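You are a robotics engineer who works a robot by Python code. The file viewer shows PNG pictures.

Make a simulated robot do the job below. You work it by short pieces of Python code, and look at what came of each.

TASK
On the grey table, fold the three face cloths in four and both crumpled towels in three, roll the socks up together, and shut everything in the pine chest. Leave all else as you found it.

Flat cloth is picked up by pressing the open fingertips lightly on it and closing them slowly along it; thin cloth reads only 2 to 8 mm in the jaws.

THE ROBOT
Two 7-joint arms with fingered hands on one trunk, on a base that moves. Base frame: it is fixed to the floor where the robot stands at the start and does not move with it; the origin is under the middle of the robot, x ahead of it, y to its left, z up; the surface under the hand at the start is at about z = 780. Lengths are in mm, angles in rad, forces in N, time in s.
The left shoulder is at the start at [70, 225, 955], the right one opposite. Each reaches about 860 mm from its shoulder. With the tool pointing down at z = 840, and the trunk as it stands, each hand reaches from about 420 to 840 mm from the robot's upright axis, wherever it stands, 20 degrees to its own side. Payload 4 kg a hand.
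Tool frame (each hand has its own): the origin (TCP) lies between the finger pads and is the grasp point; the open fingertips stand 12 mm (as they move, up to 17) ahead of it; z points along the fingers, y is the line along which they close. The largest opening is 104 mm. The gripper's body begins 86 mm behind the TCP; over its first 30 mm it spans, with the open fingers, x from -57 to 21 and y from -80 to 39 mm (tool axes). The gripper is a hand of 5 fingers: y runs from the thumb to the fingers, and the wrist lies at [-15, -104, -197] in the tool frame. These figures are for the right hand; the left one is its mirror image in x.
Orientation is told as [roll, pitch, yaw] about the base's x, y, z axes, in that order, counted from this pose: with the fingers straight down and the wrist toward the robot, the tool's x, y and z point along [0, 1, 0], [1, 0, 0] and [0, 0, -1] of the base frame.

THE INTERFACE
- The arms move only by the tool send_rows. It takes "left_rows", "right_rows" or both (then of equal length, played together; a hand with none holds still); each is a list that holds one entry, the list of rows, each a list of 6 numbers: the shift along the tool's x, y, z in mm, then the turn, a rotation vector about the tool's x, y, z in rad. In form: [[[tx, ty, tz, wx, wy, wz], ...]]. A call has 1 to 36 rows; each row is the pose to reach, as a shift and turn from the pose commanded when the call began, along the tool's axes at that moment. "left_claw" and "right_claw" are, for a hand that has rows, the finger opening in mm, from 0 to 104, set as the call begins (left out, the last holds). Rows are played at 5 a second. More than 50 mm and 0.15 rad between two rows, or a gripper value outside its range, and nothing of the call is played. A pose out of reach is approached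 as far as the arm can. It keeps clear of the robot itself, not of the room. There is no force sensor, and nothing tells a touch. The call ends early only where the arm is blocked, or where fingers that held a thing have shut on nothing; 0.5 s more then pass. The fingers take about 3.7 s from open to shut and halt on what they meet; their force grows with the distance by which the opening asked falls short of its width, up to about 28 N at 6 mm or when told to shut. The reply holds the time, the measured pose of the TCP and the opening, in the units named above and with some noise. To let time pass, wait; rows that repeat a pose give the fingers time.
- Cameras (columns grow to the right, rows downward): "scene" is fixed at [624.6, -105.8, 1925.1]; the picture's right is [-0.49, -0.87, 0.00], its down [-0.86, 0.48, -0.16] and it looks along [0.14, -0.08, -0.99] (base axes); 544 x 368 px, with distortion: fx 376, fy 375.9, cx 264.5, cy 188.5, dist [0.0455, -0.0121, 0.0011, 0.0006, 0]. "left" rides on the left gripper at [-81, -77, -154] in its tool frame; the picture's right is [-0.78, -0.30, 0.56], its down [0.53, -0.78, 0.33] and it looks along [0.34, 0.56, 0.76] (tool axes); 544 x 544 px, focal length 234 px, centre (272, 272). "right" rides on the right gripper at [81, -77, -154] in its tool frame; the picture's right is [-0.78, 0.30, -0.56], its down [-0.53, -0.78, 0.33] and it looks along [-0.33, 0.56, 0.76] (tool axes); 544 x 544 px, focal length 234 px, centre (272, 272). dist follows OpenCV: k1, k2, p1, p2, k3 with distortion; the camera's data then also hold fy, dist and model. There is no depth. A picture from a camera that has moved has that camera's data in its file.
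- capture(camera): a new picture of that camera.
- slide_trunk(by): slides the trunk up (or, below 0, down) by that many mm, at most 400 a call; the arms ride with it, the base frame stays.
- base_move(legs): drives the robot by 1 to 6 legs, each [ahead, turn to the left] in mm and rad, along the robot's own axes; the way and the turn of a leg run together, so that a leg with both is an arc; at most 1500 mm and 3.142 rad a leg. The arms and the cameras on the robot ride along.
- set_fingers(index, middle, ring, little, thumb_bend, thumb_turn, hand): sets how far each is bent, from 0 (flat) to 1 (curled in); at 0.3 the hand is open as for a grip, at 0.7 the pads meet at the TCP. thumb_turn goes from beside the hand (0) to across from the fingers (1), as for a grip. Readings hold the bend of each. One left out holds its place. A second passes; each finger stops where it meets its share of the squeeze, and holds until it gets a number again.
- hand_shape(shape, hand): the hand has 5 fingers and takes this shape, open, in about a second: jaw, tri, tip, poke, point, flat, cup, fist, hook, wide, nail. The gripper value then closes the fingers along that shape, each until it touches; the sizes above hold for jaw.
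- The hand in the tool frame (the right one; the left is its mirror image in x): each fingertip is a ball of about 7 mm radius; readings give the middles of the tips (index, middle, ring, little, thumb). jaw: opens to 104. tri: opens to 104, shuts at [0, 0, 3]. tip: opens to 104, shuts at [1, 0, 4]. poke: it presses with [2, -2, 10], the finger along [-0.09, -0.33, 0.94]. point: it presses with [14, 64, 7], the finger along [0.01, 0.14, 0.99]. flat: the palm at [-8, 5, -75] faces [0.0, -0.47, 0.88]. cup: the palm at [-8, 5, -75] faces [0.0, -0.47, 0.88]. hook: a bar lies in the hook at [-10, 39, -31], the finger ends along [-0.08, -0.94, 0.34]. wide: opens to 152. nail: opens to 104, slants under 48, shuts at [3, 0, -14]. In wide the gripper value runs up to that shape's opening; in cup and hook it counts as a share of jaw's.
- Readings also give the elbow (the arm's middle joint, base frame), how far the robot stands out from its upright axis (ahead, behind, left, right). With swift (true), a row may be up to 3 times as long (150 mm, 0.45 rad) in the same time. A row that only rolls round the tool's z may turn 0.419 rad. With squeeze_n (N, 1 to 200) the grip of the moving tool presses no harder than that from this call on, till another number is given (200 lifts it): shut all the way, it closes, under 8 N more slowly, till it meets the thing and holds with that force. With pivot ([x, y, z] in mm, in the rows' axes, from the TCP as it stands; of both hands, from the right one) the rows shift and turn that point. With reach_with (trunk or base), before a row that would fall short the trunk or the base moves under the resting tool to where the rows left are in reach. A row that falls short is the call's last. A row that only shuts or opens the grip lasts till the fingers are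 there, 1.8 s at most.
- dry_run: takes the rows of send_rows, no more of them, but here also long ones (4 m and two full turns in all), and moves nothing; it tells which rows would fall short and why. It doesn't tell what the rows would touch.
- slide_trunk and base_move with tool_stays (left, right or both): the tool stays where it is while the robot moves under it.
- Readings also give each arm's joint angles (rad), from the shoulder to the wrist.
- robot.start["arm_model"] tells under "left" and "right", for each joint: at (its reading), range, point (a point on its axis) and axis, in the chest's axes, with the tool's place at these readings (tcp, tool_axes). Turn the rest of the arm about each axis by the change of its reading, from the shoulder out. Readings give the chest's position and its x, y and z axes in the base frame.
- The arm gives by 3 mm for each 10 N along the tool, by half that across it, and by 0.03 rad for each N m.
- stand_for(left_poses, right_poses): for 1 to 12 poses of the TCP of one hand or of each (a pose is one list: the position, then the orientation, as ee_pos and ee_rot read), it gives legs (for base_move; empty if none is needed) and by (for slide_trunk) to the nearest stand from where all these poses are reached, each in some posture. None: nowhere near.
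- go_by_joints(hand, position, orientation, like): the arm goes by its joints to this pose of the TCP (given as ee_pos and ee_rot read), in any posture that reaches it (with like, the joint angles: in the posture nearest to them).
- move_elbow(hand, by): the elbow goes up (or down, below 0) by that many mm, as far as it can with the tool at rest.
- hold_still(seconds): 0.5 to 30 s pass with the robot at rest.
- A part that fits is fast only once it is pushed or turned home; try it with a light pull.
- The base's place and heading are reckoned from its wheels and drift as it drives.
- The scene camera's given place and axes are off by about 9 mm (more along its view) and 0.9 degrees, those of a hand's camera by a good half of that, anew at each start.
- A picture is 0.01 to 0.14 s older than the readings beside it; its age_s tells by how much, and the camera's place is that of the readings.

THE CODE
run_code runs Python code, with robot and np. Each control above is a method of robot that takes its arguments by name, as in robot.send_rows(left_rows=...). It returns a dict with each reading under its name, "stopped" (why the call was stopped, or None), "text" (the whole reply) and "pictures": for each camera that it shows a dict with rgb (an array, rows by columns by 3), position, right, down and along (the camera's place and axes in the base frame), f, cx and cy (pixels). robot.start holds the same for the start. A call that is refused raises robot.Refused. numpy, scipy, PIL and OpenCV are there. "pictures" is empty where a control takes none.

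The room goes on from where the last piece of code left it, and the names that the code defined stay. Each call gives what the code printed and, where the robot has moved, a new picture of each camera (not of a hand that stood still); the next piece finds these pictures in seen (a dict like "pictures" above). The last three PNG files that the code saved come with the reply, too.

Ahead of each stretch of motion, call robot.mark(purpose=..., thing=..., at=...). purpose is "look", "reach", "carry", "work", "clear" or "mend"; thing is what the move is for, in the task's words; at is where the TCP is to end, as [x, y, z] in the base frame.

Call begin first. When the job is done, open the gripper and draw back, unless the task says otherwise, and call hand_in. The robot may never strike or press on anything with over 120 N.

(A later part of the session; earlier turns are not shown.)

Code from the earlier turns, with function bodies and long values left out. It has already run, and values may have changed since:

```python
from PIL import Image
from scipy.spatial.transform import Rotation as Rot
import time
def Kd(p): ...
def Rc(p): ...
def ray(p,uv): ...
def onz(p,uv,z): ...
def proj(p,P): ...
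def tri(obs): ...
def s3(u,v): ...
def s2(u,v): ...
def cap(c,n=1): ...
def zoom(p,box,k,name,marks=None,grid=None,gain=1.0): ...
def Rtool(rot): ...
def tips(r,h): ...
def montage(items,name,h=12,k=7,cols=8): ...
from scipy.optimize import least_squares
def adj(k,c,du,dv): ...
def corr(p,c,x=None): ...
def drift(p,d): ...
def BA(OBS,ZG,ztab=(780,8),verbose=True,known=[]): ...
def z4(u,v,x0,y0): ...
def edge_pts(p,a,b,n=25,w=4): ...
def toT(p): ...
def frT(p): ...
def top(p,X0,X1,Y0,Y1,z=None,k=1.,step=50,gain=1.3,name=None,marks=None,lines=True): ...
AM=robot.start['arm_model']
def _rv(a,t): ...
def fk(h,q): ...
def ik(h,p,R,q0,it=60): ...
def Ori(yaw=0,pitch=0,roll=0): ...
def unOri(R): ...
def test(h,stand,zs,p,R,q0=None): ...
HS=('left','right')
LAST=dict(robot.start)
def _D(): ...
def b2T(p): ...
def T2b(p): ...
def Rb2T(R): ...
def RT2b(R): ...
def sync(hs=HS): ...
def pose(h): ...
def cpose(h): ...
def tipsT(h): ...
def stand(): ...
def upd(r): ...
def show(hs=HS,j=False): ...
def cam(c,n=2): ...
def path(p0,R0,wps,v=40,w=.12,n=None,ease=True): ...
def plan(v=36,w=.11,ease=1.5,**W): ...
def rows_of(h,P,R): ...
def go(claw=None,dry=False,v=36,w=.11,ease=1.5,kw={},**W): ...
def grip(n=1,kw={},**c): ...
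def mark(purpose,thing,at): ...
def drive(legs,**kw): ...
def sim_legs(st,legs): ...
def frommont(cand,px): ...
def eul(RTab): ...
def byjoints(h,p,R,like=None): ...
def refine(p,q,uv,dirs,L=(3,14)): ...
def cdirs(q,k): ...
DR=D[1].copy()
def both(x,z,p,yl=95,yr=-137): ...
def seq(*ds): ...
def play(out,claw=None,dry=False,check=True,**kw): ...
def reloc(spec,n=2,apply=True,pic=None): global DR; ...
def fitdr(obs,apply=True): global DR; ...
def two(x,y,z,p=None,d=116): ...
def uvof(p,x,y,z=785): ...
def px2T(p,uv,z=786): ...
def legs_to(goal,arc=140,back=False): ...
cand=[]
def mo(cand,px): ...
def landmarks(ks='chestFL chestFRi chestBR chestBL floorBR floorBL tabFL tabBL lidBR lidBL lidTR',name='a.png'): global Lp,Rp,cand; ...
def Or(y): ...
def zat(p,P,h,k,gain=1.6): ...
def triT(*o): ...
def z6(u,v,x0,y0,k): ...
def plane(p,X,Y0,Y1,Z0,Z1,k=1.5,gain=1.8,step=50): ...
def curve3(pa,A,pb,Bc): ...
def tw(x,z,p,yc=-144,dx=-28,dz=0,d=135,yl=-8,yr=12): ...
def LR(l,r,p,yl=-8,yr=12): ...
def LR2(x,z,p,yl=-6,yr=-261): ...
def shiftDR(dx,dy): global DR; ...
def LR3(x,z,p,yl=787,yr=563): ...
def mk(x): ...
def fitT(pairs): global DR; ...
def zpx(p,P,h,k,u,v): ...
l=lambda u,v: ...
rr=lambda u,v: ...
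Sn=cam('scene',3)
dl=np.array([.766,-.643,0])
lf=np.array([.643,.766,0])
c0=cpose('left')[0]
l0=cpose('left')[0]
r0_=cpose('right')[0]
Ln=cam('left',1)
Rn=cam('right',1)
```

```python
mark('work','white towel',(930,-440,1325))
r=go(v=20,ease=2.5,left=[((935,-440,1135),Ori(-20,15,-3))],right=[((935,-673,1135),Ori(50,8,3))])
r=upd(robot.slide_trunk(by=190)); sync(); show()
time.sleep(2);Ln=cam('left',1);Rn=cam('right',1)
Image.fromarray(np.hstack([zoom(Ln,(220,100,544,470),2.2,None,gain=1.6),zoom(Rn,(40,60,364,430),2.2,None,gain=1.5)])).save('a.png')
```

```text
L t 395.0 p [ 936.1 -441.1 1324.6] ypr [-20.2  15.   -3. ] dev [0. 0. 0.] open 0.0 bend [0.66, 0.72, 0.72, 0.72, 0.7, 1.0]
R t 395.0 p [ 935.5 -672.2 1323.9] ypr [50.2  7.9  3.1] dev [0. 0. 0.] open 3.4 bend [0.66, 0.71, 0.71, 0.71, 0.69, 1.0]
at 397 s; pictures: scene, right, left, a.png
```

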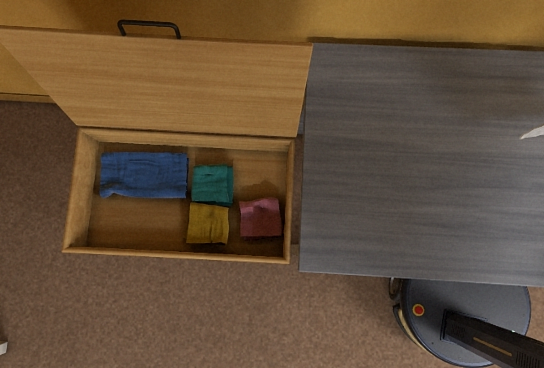

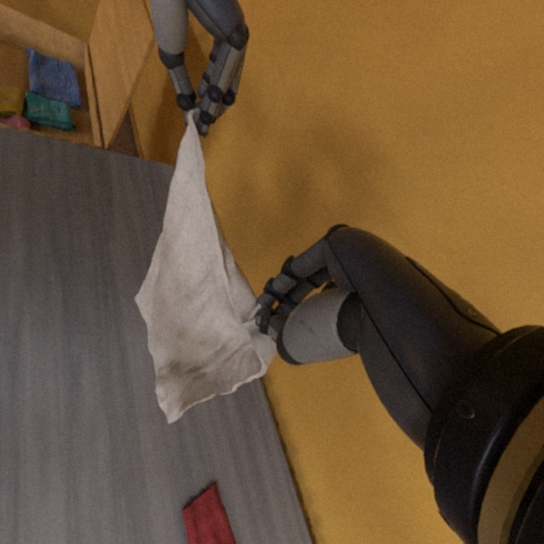

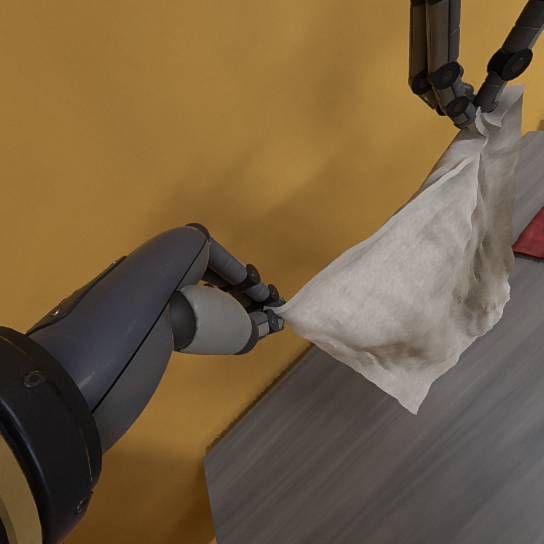

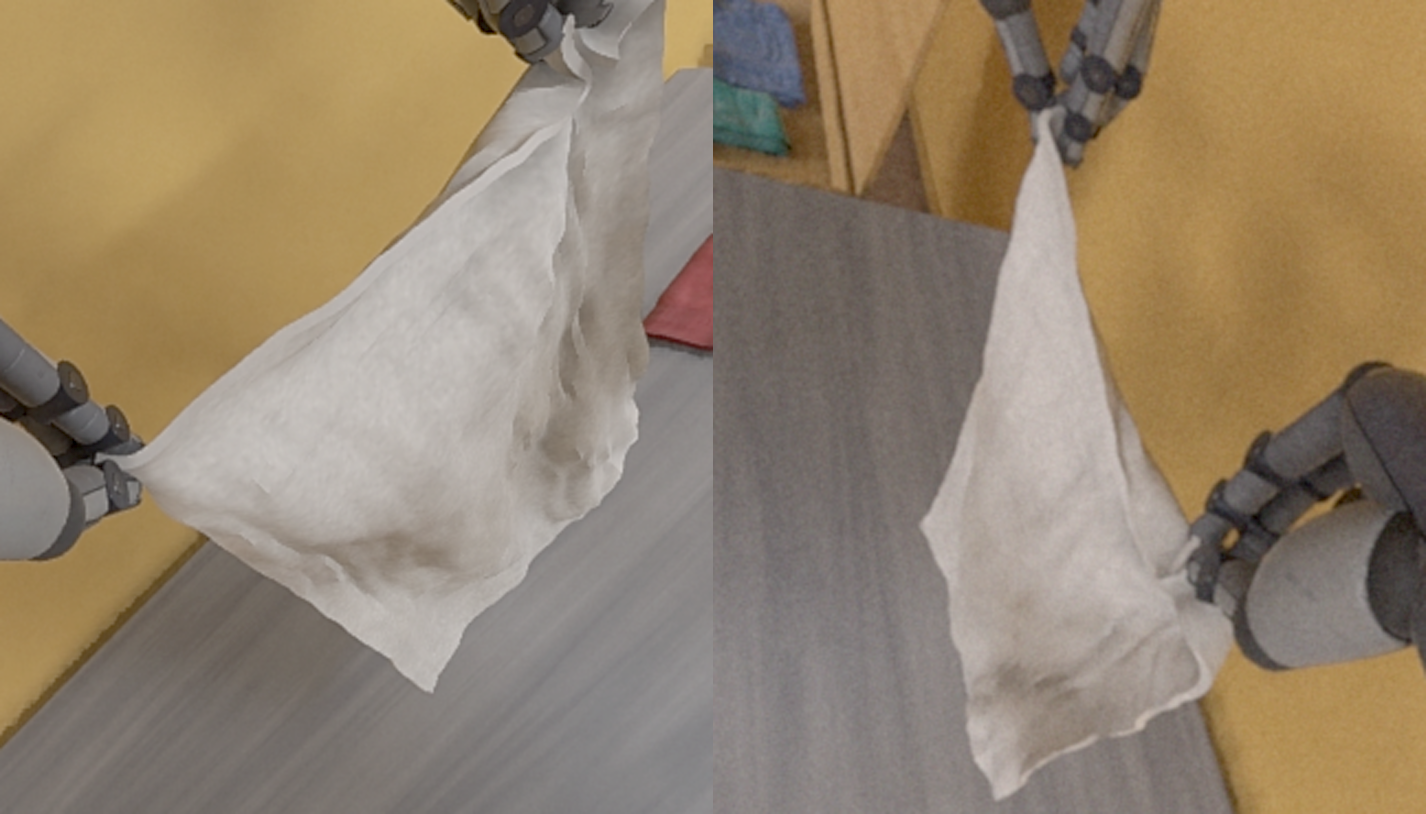

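```python
print(triT((Ln,(416.5,415)),(Rn,(134.5,299))),triT((Ln,(509,298)),(Rn,(169,424))),triT((Ln,(502,317)),(Rn,(169,424))))
print(triT((Ln,(523,85)),(Rn,(266,372))),triT((Ln,(523,85)),(Rn,(276,350))))
zoom(Ln,(420,50,544,200),6,'a.png',gain=1.5);
```

```text
(array([ 929.1, -457.9,  859.9]), [1.4, 1.0]) (array([ 949.3, -746.6,  885.2]), [0.4, 0.3]) (array([ 969.7, -755.7,  765.4]), [3.7, 3.1])
(array([ 930.1, -710.1, 1308.7]), [1.5, 1.4]) (array([ 929.5, -698.4, 1319.5]), [8.2, 7.7])
at 397 s; pictures: a.png
```

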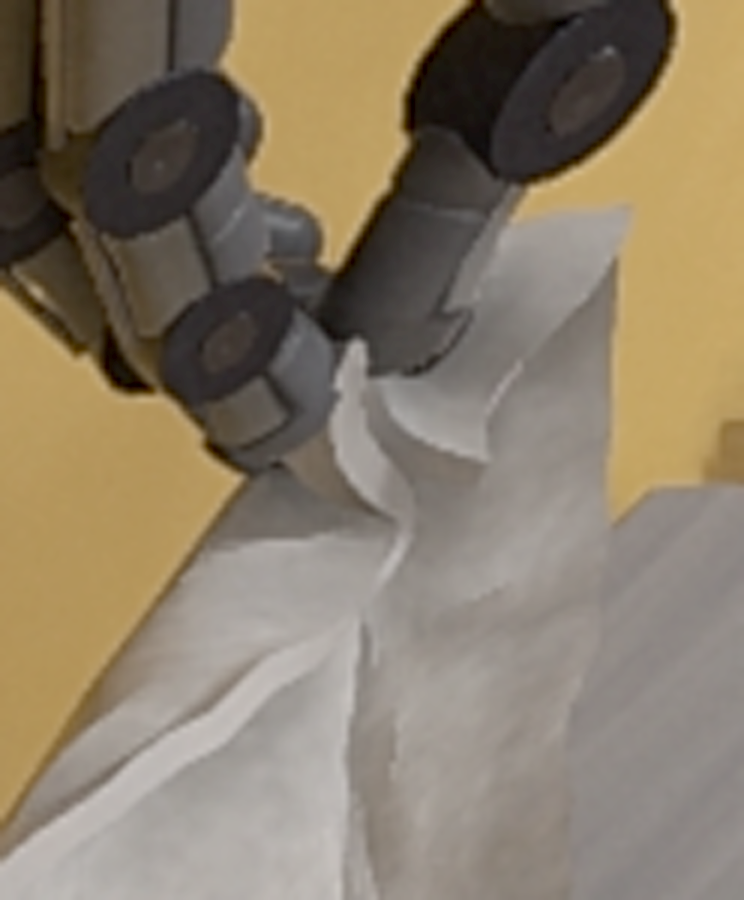

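```python
st=stand()
def mk(x): return [(x[0],x[1]),(x[0],-st[2]-x[1])]
s=least_squares(lambda x: sim_legs(st,mk(x))[:2]-[100,-400],[-190,-50]); lg=mk(s.x); print(np.round(lg))
mark('work','white towel',(470,-200,1100))
drive(lg); show()
r=go(v=20,ease=2.5,left=[((465,-195,1325),Ori(-15,12,-3))],right=[((465,-428,1310),Ori(55,8,3))])
r=upd(robot.slide_trunk(by=-200)); sync(); show()
landmarks('tabFL tabBL chestFRi chestBR lidBR floorBR')
```

```text
[[-191.  -54.]
 [-191.   64.]]
stand [ 102.9 -403.5   -0.4]
L t 403.2 p [ 602.9 -145.8 1325.9] ypr [-10.3  14.9  -2.7] dev [0. 0. 0.] open 0.0 bend [0.66, 0.72, 0.72, 0.72, 0.7, 1.0]
R t 403.2 p [ 642.3 -374.1 1324.9] ypr [60.2  8.1  2.9] dev [0. 0. 0.] open 0.7 bend [0.65, 0.71, 0.71, 0.72, 0.72, 1.0]
L t 409.3 p [ 465.1 -195.5 1125.8] ypr [-14.9  11.9  -3.1] dev [0. 0. 0.] open 0.0 bend [0.66, 0.72, 0.72, 0.72, 0.7, 1.0]
R t 409.3 p [ 465.3 -427.8 1110.5] ypr [55.1  8.   2.9] dev [0. 0. 0.] open 0.3 bend [0.65, 0.71, 0.71, 0.72, 0.72, 1.0]
at 410 s; pictures: scene, right, left, a.png
```

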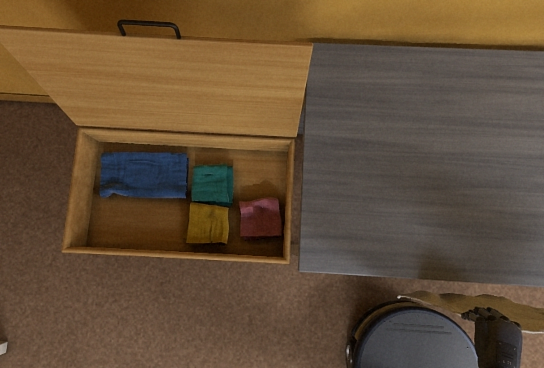

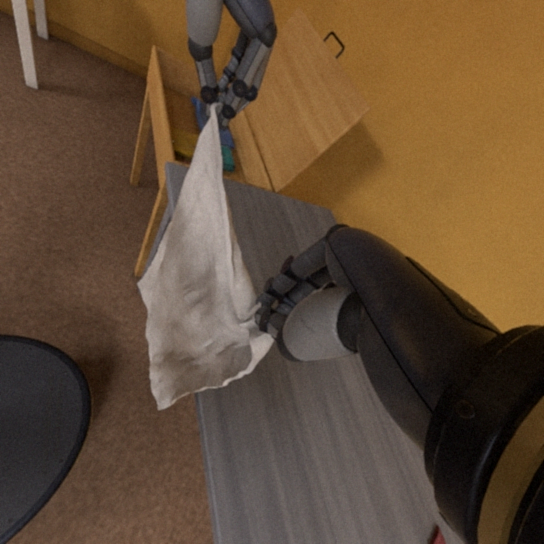

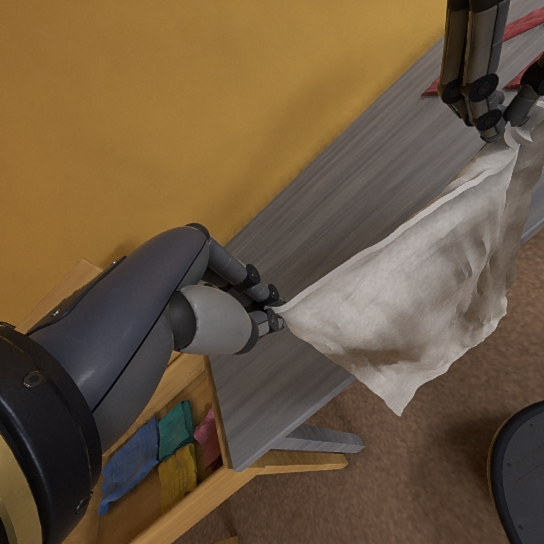

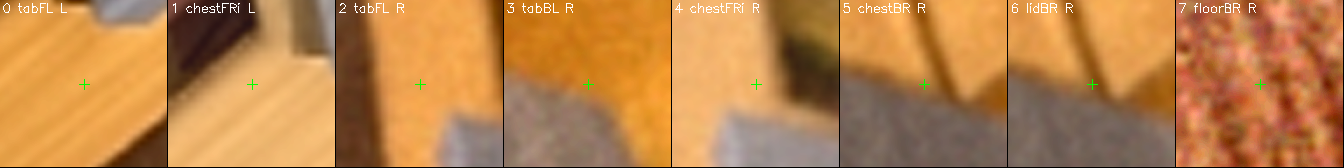

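```python
def fitdr(obs,apply=True):
    global DR
    f=lambda d: np.r_[np.concatenate([proj(drift(p,d),frT(P))-u for p,P,u in obs]),(d-DR)/[30,30,25]]
    s=least_squares(f,DR,loss='soft_l1'); print('drift',DR,'->',s.x,'res',s.fun[:-3].round(1))
    if apply: DR=s.x
fitdr(mo(cand,{0:(100,14),2:(455,113),3:(598,100),6:(1117,102)})); print(stand()); show()
```

```text
drift [ 24.4 -36.9   9.9] -> [ 20.5 -20.7   8.7] res [-0.  -0.  -0.1 -0.1  1.  -0.2 -0.5  0.1]
[  90.4 -392.1   -0.5]
L t 409.3 p [ 452.8 -184.4 1125.8] ypr [-14.9  11.9  -3.1] dev [0. 0. 0.] open 0.0 bend [0.66, 0.72, 0.72, 0.72, 0.7, 1.0]
R t 409.3 p [ 452.7 -416.8 1110.5] ypr [55.   8.   2.9] dev [0. 0. 0.] open 0.3 bend [0.65, 0.71, 0.71, 0.72, 0.72, 1.0]
at 410 s; pictures: none, as the robot has not moved
```

```python
def tw2(x,z,p,dx=15,dz=0,yl=-184,yr=-417): return dict(left=((x+dx,yl,z+dz),Ori(-15,p,-3)),right=((x,yr,z),Ori(55,max(p,0),3)))
mark('work','white towel',(1000,-184,812))
r=go(v=24,ease=2.5,**seq(tw2(490,960,0,dx=2,dz=15),tw2(570,865,-5,dx=10,dz=10),tw2(680,822,-5,dz=2),tw2(772,812,-5)))
drive([(215,0)]); show()
Ln=cam('left',2);Rn=cam('right',2);Sn=cam('scene',3)
Image.fromarray(np.hstack([top(p,480,1060,-540,-120,k=1.2,z=786,gain=1.3) for p in (Sn,Ln,Rn)])).save('a.png')
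```

```text
Traceback (most recent call last):
  File "code106", line 4, in <module>
    r=go(v=24,ease=2.5,**seq(tw2(490,960,0,dx=2,dz=15),tw2(570,865,-5,dx=10,dz=10),tw2(680,822,-5,dz=2),tw2(772,812,-5)))
  File "code8", line 82, in go
    def go(claw=None,dry=False,v=36,w=.11,ease=1.5,kw={},**W): return play(plan(v,w,ease,**W),claw,dry,**kw)
                                                                      ~~~~^^^^^^^^^^^^^^^^^^^^^^^^^^^^^^^^^^
  File "code30", line 9, in play
    if 'every row is in reach' not in t: raise RuntimeError('not played: '+t)
                                         ^^^^^^^^^^^^^^^^^^^^^^^^^^^^^^^^^^^^
RuntimeError: not played: left hand would fall short: row 21, 22, 23, 24 (row 21: joint 1, 2 at its end (1 is at the shoulder); short by 17.0 mm and 0.0 rad; another posture of the arm reaches the last pose; with reach_with the robot looks for a place from which the rows are in reach)
at 410 s; pictures: scene
```

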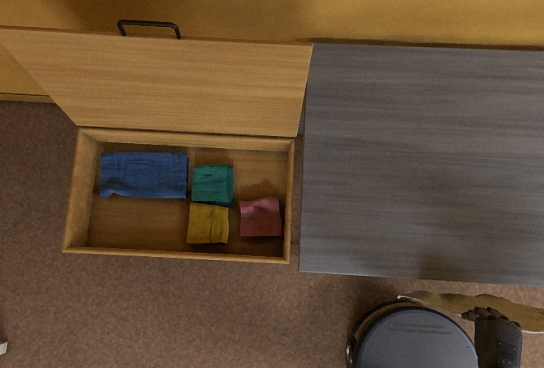

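```python
np.set_printoptions(precision=2); show(j=True); print(LAST['left_elbow'],b2T(LAST['left_elbow']),LAST['chest position'])
def chest_of(p,R):
    Cx=np.array(LAST['chest axes']).T; return (T2b(p)-LAST['chest position'])@Cx, Cx.T@RT2b(R)
def selfmotion(h,p=None,R=None,n=40,step=.08):
    if p is None: p,R=pose(h)
    pc,Rc_=chest_of(p,R); out=[]
    for sg in (1,-1):
        q=np.array(LAST[h+'_joint angles']); prev=None
        for i in range(n):
            for k in range(4):
                pp,RR,A,Pp=fk(h,q); e=np.r_[(pc-pp)/300,Rot.from_matrix(Rc_@RR.T).as_rotvec()]; J=np.vstack([np.cross(A,pp-Pp).T/300,A.T]); q=q+np.linalg.pinv(J)@e
            nv=np.linalg.svd(J)[2][-1]; nv=nv*(sg*np.sign(nv[0]) if prev is None else np.sign(nv@prev)); prev=nv
            if i%5==0: out.append((sg,q.round(2),Pp[3].round()))
            q=q+step*nv
    return out
for o in selfmotion('left'): print(o)
np.set_printoptions(precision=1)
```

```text
L t 409.3 p [ 452.8 -184.4 1125.8] ypr [-14.9  11.9  -3.1] dev [0. 0. 0.] open 0.0 bend [0.66, 0.72, 0.72, 0.72, 0.7, 1.0] q [0.255, 2.04, 0.543, 2.416, 1.908, -1.026, 0.867]
R t 409.3 p [ 452.7 -416.8 1110.5] ypr [55.   8.   2.9] dev [0. 0. 0.] open 0.3 bend [0.65, 0.71, 0.71, 0.72, 0.72, 1.0] q [1.73, 0.675, -0.953, 2.215, 1.672, -1.4, 0.691]
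[166.0, 48.0, 1246.0] [ 140.93  124.82 1246.  ] [-157.8, -354.5, 1087.9]
(1, array([ 0.25,  2.04,  0.54,  2.41,  1.91, -1.03,  0.87]), array([ 47., 514., 158.]))
(1, array([ 0.4 ,  2.22,  0.33,  2.41,  2.03, -0.84,  0.77]), array([  7., 485., 194.]))
(1, array([ 0.48,  2.41,  0.18,  2.41,  2.21, -0.66,  0.61]), array([-27., 443., 229.]))
(1, array([ 0.51,  2.58,  0.08,  2.41,  2.45, -0.53,  0.39]), array([-48., 400., 254.]))
(1, array([ 0.51,  2.71,  0.02,  2.41,  2.71, -0.45,  0.14]), array([-60., 363., 271.]))
(1, array([ 0.51,  2.82, -0.03,  2.41,  2.98, -0.42, -0.12]), array([-66., 330., 282.]))
(1, array([ 0.51,  2.92, -0.08,  2.41,  3.26, -0.42, -0.39]), array([-69., 299., 291.]))
(1, array([ 0.5 ,  3.03, -0.13,  2.41,  3.53, -0.45, -0.65]), array([-69., 265., 298.]))
(-1, array([ 0.25,  2.04,  0.54,  2.41,  1.91, -1.03,  0.87]), array([ 47., 514., 158.]))
(-1, array([ 0.03,  1.93,  0.81,  2.41,  1.84, -1.17,  0.92]), array([ 79., 529., 130.]))
(-1, array([-0.22,  1.87,  1.09,  2.41,  1.8 , -1.27,  0.94]), array([104., 535., 110.]))
(-1, array([-0.48,  1.85,  1.38,  2.41,  1.77, -1.35,  0.96]), array([123., 537.,  95.]))
(-1, array([-0.74,  1.84,  1.67,  2.41,  1.74, -1.43,  0.98]), array([142., 538.,  81.]))
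(-1, array([-1.01,  1.86,  1.96,  2.41,  1.72, -1.5 ,  0.99]), array([161., 536.,  66.]))
(-1, array([-1.26,  1.91,  2.24,  2.41,  1.69, -1.6 ,  1.  ]), array([184., 531.,  49.]))
(-1, array([-1.5 ,  2.  ,  2.52,  2.41,  1.65, -1.73,  1.02]), array([217., 520.,  27.]))
at 410 s; pictures: none, as the robot has not moved
```

```python
np.set_printoptions(precision=2)
p0,R0=pose('left')
m=AM['left']; qq=np.array(LAST['left_joint angles']); pp,RR,A,Pp=fk('left',qq); Lf=np.linalg.norm(Pp[5]-Pp[3]); wt=RR.T@(Pp[5]-pp)
q2s=qq.copy(); 
for v in np.arange(1.5,1.65,.01):
    q2s[1]=v; A_=fk('left',q2s)[2]
    if abs(abs(A_[0]@A_[2])-1)<3e-5: print('singular q2',v); qs=q2s.copy()
for dy in (0,80,100,110,120,130,140):
    pc,Rc_=chest_of(p0+[0,dy,0],R0); w=pc+Rc_@wt; S_=Pp[1]; d=np.linalg.norm(w-S_)
    q=qq.copy()
    for k in range(30):
        pp_,RR_,A_,Pp_=fk('left',q); e=np.r_[(pc-pp_)/300,Rot.from_matrix(Rc_@RR_.T).as_rotvec()]; J=np.vstack([np.cross(A_,pp_-Pp_).T/300,A_.T]); q=q+.3*np.linalg.pinv(J)@e
    ax=(w-S_)/d; al=np.degrees(np.arccos(abs(A_[2]@ax))); be=np.degrees(np.arccos(ax[1])); print(dy,q,round(al,1),round(be,1))
np.set_printoptions(precision=1)
```

```text
singular q2 1.57
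0 [ 0.25  2.04  0.54  2.41  1.91 -1.03  0.87] 65.1 80.7
80 [ 0.49  1.64  0.4   2.33  1.82 -1.4   0.64] 63.2 64.9
100 [ 0.53  1.52  0.41  2.3   1.79 -1.53  0.58] 62.4 61.4
110 [ 0.54  1.47  0.43  2.28  1.77 -1.59  0.56] 62.0 59.7
120 [ 0.54  1.42  0.46  2.27  1.75 -1.65  0.53] 61.5 58.1
130 [ 0.54  1.38  0.48  2.25  1.74 -1.7   0.5 ] 61.1 56.5
140 [ 0.54  1.35  0.51  2.23  1.72 -1.74  0.47] 60.6 55.0
at 410 s; pictures: none, as the robot has not moved
```

```python
show(j=True)
```

```text
L t 409.3 p [ 452.8 -184.4 1125.8] ypr [-14.9  11.9  -3.1] dev [0. 0. 0.] open 0.0 bend [0.66, 0.72, 0.72, 0.72, 0.7, 1.0] q [0.255, 2.04, 0.543, 2.416, 1.908, -1.026, 0.867]
R t 409.3 p [ 452.7 -416.8 1110.5] ypr [55.   8.   2.9] dev [0. 0. 0.] open 0.3 bend [0.65, 0.71, 0.71, 0.72, 0.72, 1.0] q [1.73, 0.675, -0.953, 2.215, 1.672, -1.4, 0.691]
at 410 s; pictures: none, as the robot has not moved
```

```python
mark('carry','white towel',(455,-55,1126))
go(v=25,left=[((453,-54,1126),None)],right=[((453,-287,1110),None)])
show(j=True)
```

```text
L t 411.6 p [ 453.4  -54.4 1124.7] ypr [-15.1  12.   -3. ] dev [ 0.4 -0.4 -1.3] open 0.0 bend [0.66, 0.72, 0.72, 0.72, 0.7, 1.0] q [0.546, 1.372, 0.482, 2.25, 1.733, -1.702, 0.497]
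R t 411.6 p [ 453.7 -286.5 1108.9] ypr [55.   7.9  3. ] dev [ 0.7  0.5 -1.1] open 0.3 bend [0.65, 0.71, 0.71, 0.72, 0.72, 1.0] q [1.817, 0.272, -1.112, 2.018, 1.459, -1.375, 0.887]
at 412 s; pictures: scene, right, left
```

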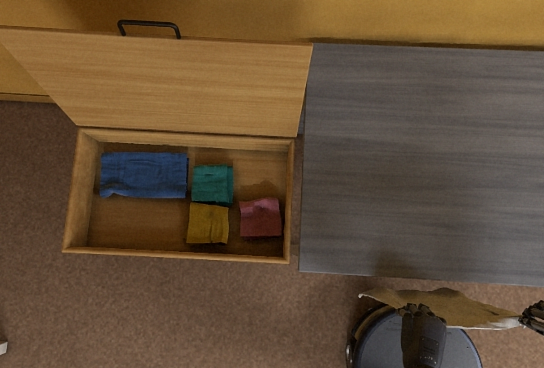

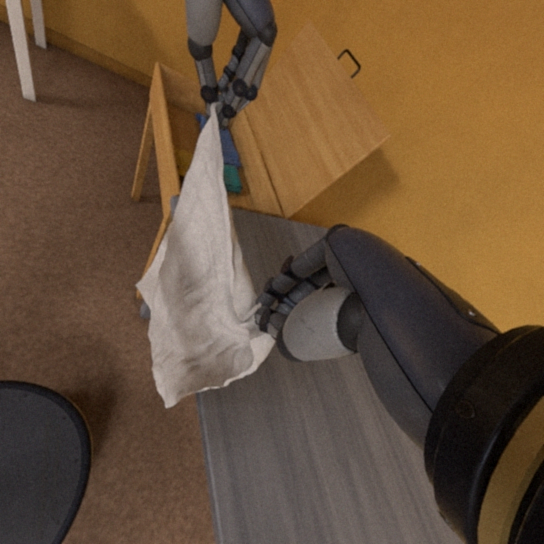

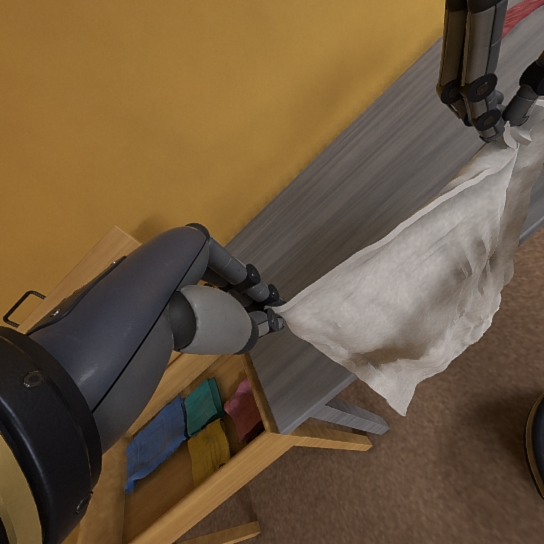

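```python
Y_=dict(yl=-54,yr=-287)
path=seq(tw2(490,960,0,dx=2,dz=15,**Y_),tw2(570,865,-5,dx=10,dz=10,**Y_),tw2(680,822,-5,dz=2,**Y_),tw2(772,812,-5,**Y_))
try: print(go(dry=True,**path))
except Exception as e: print(e)
```

```text
'dict' object is not callable
at 412 s; pictures: none, as the robot has not moved
```

```python
import linecache
src=''.join(linecache.cache['code8'][2]); i=src.index('def path'); j=src.index('def plan')
W1=path
exec(src[i:j])
try: print(go(dry=True,**W1))
except Exception as e: print(e)
```

```text
dry 16 rows: every row is in reach
True
at 413 s; pictures: scene
```

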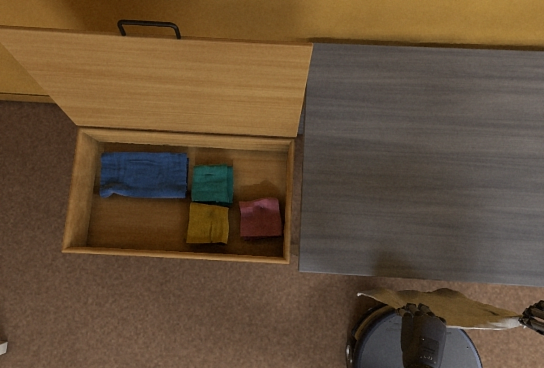

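```python
mark('work','white towel',(787,-54,812))
go(**W1)
show(j=True)
```

```text
L t 416.5 p [788.5 -53.8 812.5] ypr [-15.3  -5.   -2.8] dev [1.5 0.2 0.5] open 0.0 bend [0.66, 0.72, 0.72, 0.72, 0.7, 1.0] q [0.986, 0.574, -0.501, 1.042, 0.901, -1.304, -0.164]
R t 416.5 p [ 772.3 -287.9  811. ] ypr [55.1 -0.   3. ] dev [ 0.3 -0.9 -1. ] open 0.3 bend [0.65, 0.71, 0.71, 0.72, 0.72, 1.0] q [1.386, -0.086, -1.428, 0.613, 1.599, -0.908, -0.356]
at 417 s; pictures: scene, right, left
```

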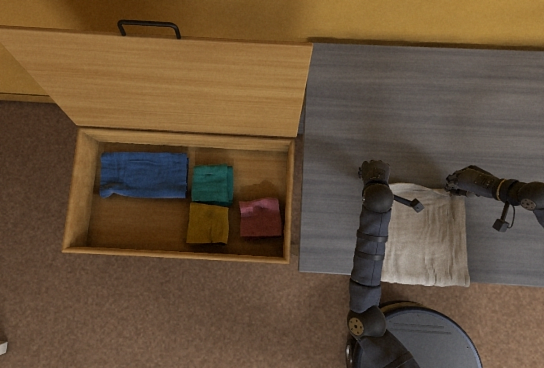

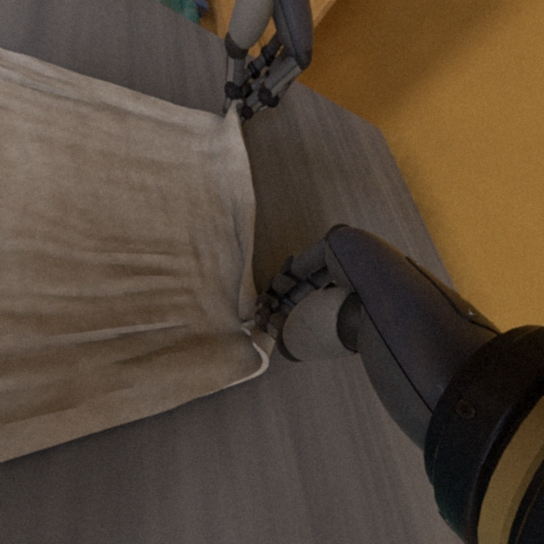

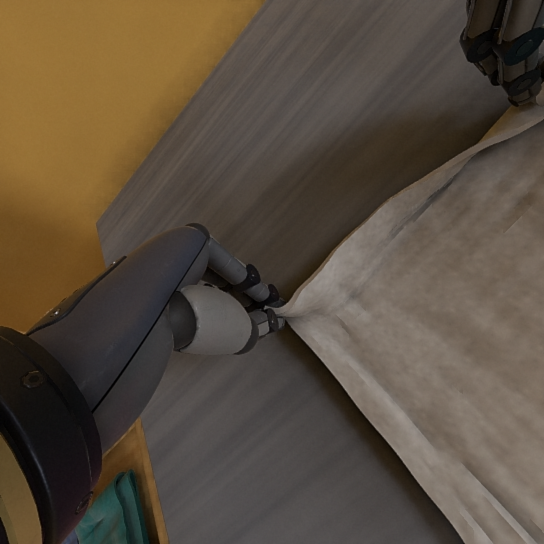

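```python
mark('work','white towel',(1002,-56,812))
drive([(215,0)])
show()
S=cam('scene',3); top(S,480,1100,-560,160,z=785,k=1.2,step=50,name='a.png')
```

```text
stand [ 303.4 -386.1   -0.5]
L t 418.6 p [1000.   -52.6  811.5] ypr [-15.1  -5.   -2.7] dev [0. 0. 0.] open 0.0 bend [0.66, 0.72, 0.72, 0.72, 0.7, 1.0]
R t 418.6 p [ 985.1 -286.8  810.3] ypr [55.1  0.1  3. ] dev [0. 0. 0.] open 0.3 bend [0.65, 0.71, 0.71, 0.72, 0.72, 1.0]
at 419 s; pictures: scene, right, left, a.png
```

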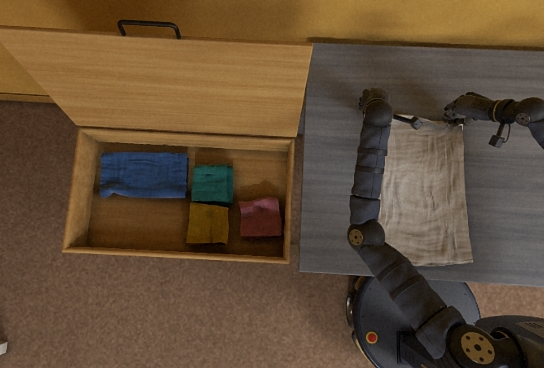

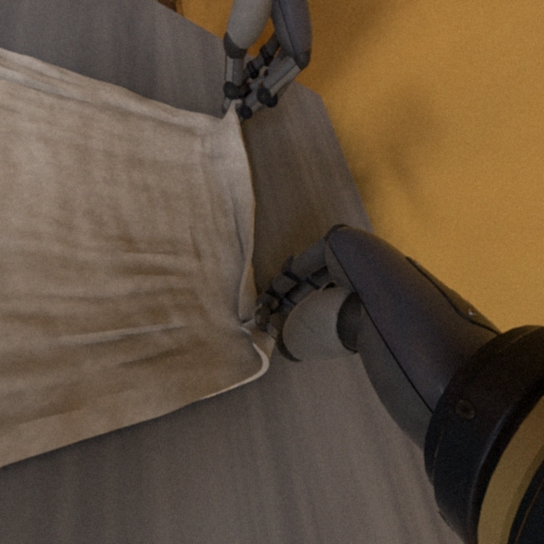

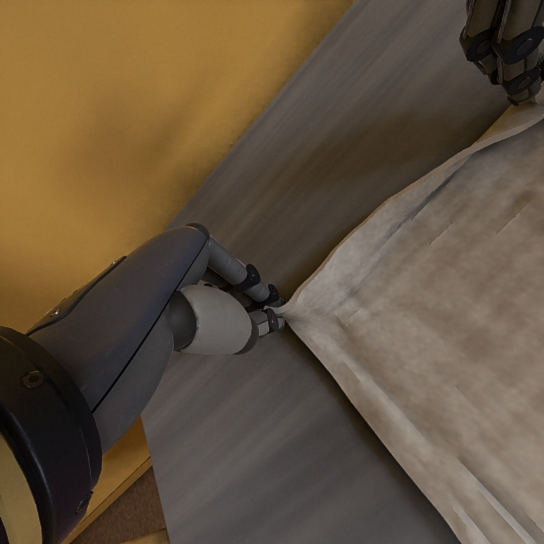

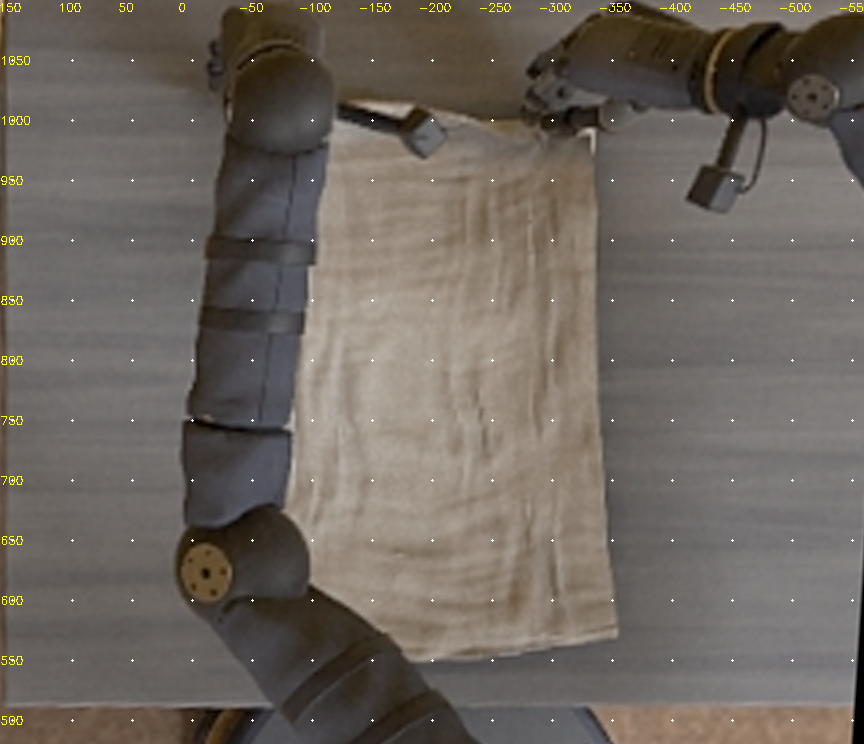

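```python
Rr=cam('right',4); Ll=cam('left',4)
zoom(Rr,(150,80,350,420),3,'a.png',gain=1.6)
top(Rr,780,1100,-420,0,z=785,k=2,step=50,gain=1.5,name='b.png')
top(Ll,780,1100,-420,0,z=785,k=2,step=50,gain=1.5,name='c.png')
```

```text
at 419 s; pictures: a.png, b.png, c.png
```

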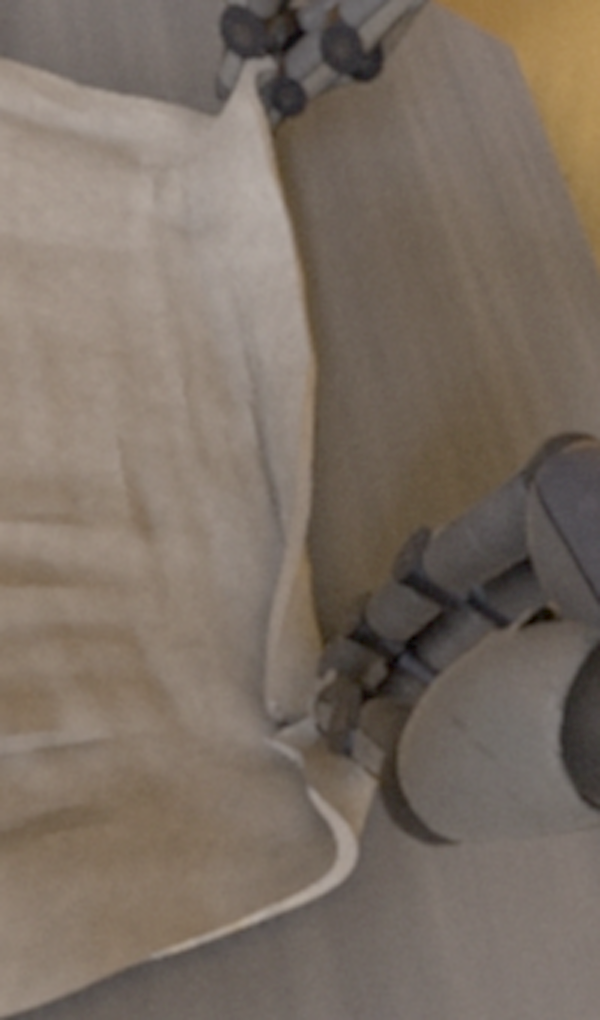

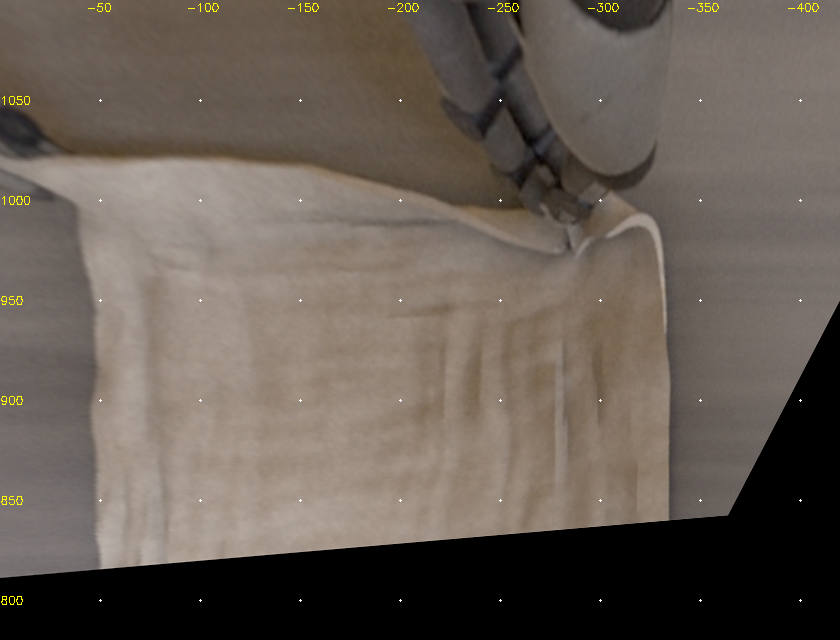

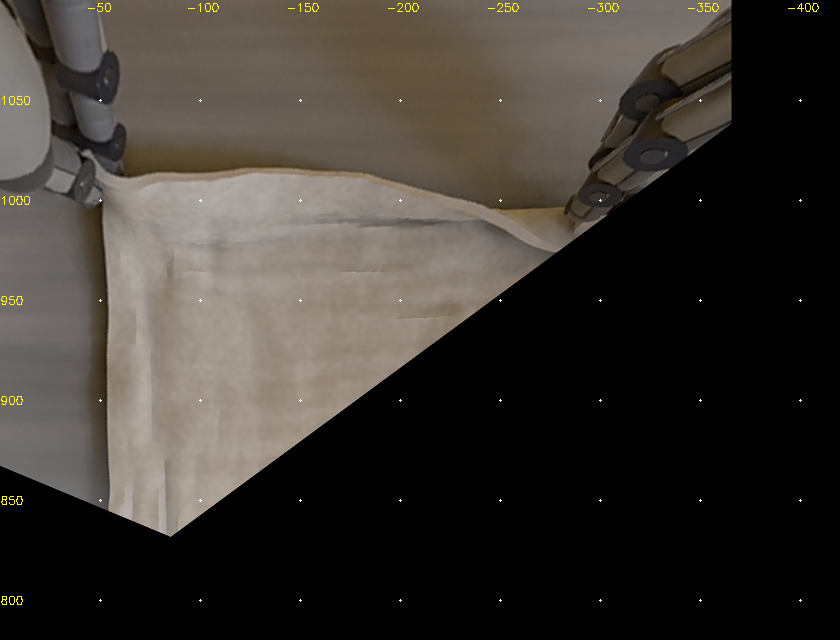

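```python
def WF(l,r,pl,pr): return dict(left=(l,Ori(-15,pl,-3)),right=(r,Ori(55,pr,3)))
mark('work','white towel',(727,-57,808))
W1=seq(WF((965,-53,862),(962,-286,850),2,2),WF((870,-55,893),(885,-286,872),10,6),WF((775,-56,858),(810,-284,848),17,9),WF((727,-57,808),(772,-283,808),20,10))
go(v=30,**W1)
show()
Rr=cam('right',4); Ll=cam('left',4); S=cam('scene',3)
top(S,480,1100,-560,160,z=785,k=1.2,step=50,name='a.png')
top(Rr,560,940,-420,0,z=788,k=2,step=50,gain=1.5,name='b.png')
top(Ll,560,940,-420,0,z=788,k=2,step=50,gain=1.5,name='c.png')
```

```text
L t 421.5 p [726.2 -57.4 808.4] ypr [-15.1  20.1  -2.9] dev [-0.8 -0.4  0.4] open 0.0 bend [0.66, 0.72, 0.72, 0.72, 0.7, 1.0]
R t 421.5 p [ 771.4 -283.6  809.1] ypr [55.  10.   2.9] dev [-0.6 -0.6  1.1] open 0.3 bend [0.65, 0.71, 0.71, 0.72, 0.72, 1.0]
at 422 s; pictures: scene, right, left, a.png, b.png, c.png
```

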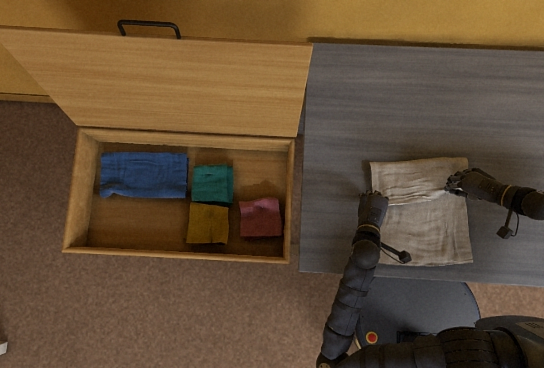

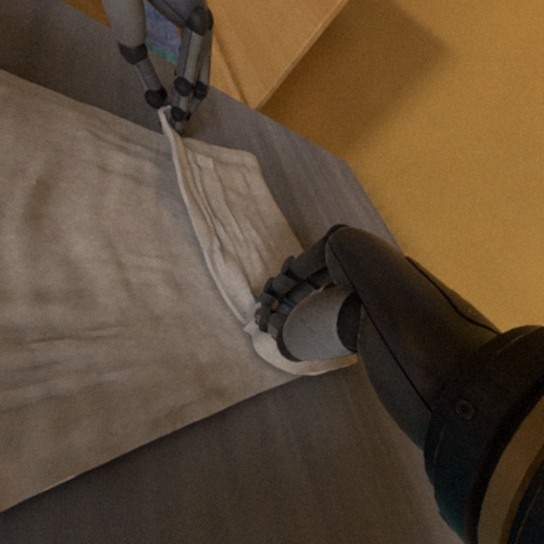

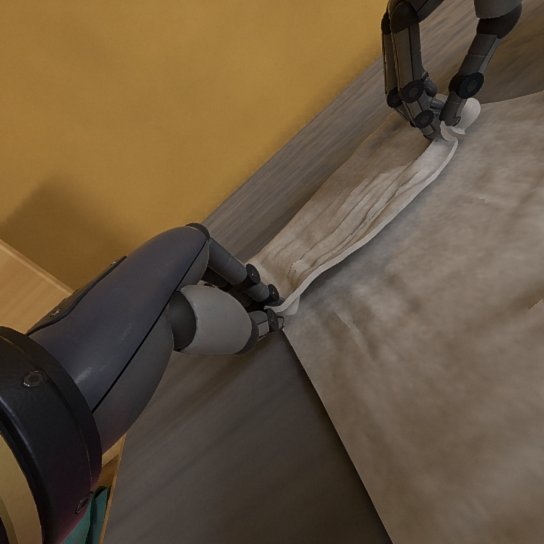

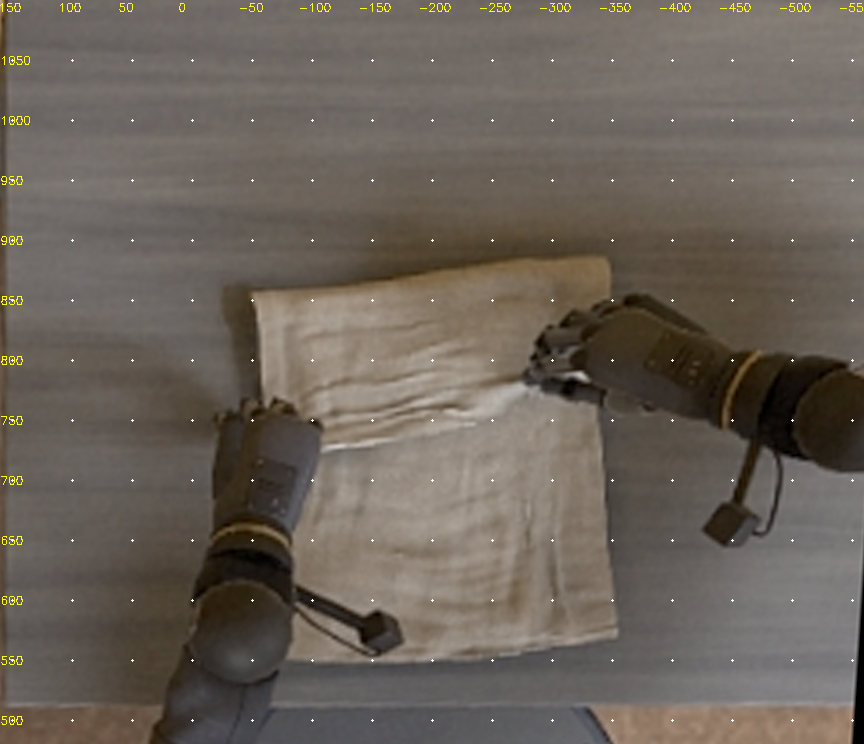

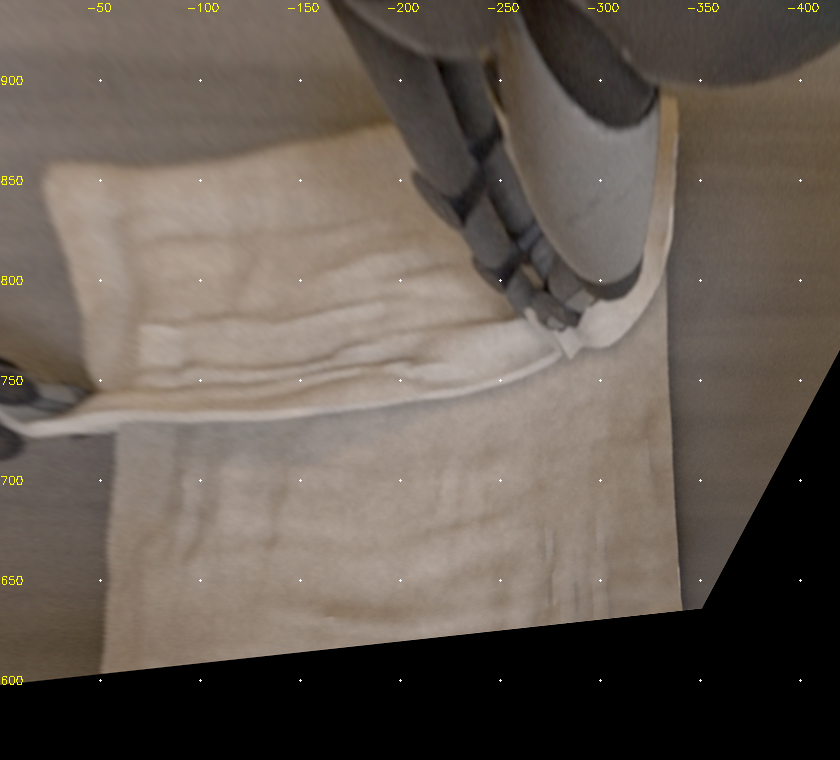

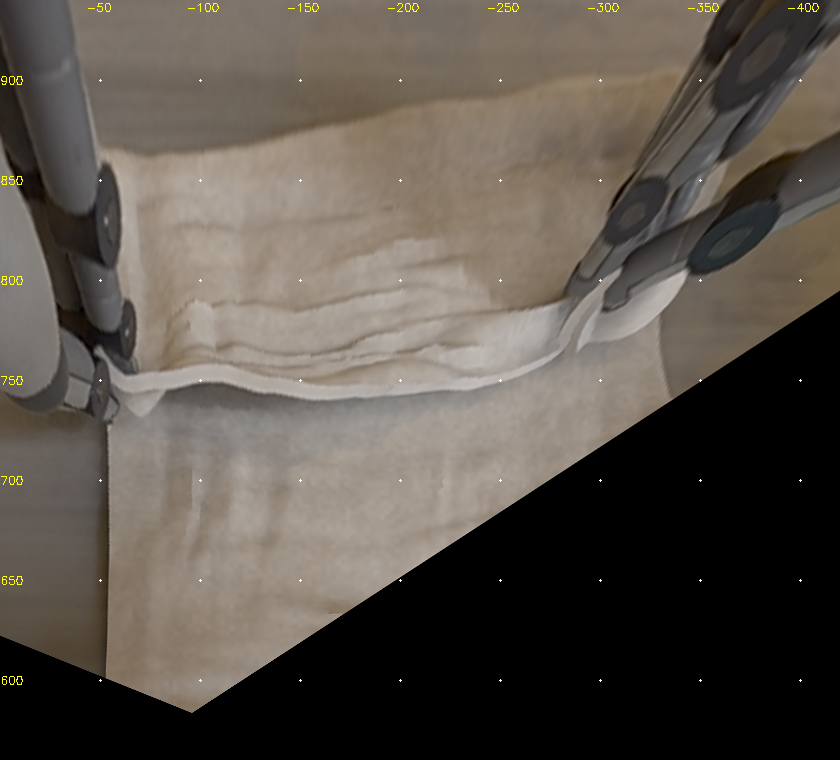

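```python
go(v=12,ease=1,**seq(WF((712,-56,806),(748,-287,806),20,10)))
mark('clear','white towel',(705,-58,870))
grip(n=3,left=40,right=40)
go(v=30,**seq(WF((708,-56,835),(745,-290,835),18,8),WF((705,-62,880),(738,-300,880),10,5)))
show()
Rr=cam('right',4); Ll=cam('left',4); S=cam('scene',3)
top(S,480,1100,-560,160,z=785,k=1.2,step=50,name='a.png')
top(Rr,520,940,-420,0,z=788,k=2,step=50,gain=1.5,name='b.png')
top(Ll,520,940,-420,0,z=788,k=2,step=50,gain=1.5,name='c.png')
```

```text
L t 425.8 p [704.2 -62.1 880.2] ypr [-14.9   9.9  -3. ] dev [-0.8 -0.1  0.2] open 40.5 bend [0.54, 0.54, 0.55, 0.55, 0.55, 1.0]
R t 425.8 p [ 737.1 -300.5  880.4] ypr [55.   5.1  3.1] dev [-0.9 -0.5  0.4] open 42.2 bend [0.54, 0.54, 0.55, 0.55, 0.52, 1.0]
at 426 s; pictures: scene, right, left, a.png, b.png, c.png
```

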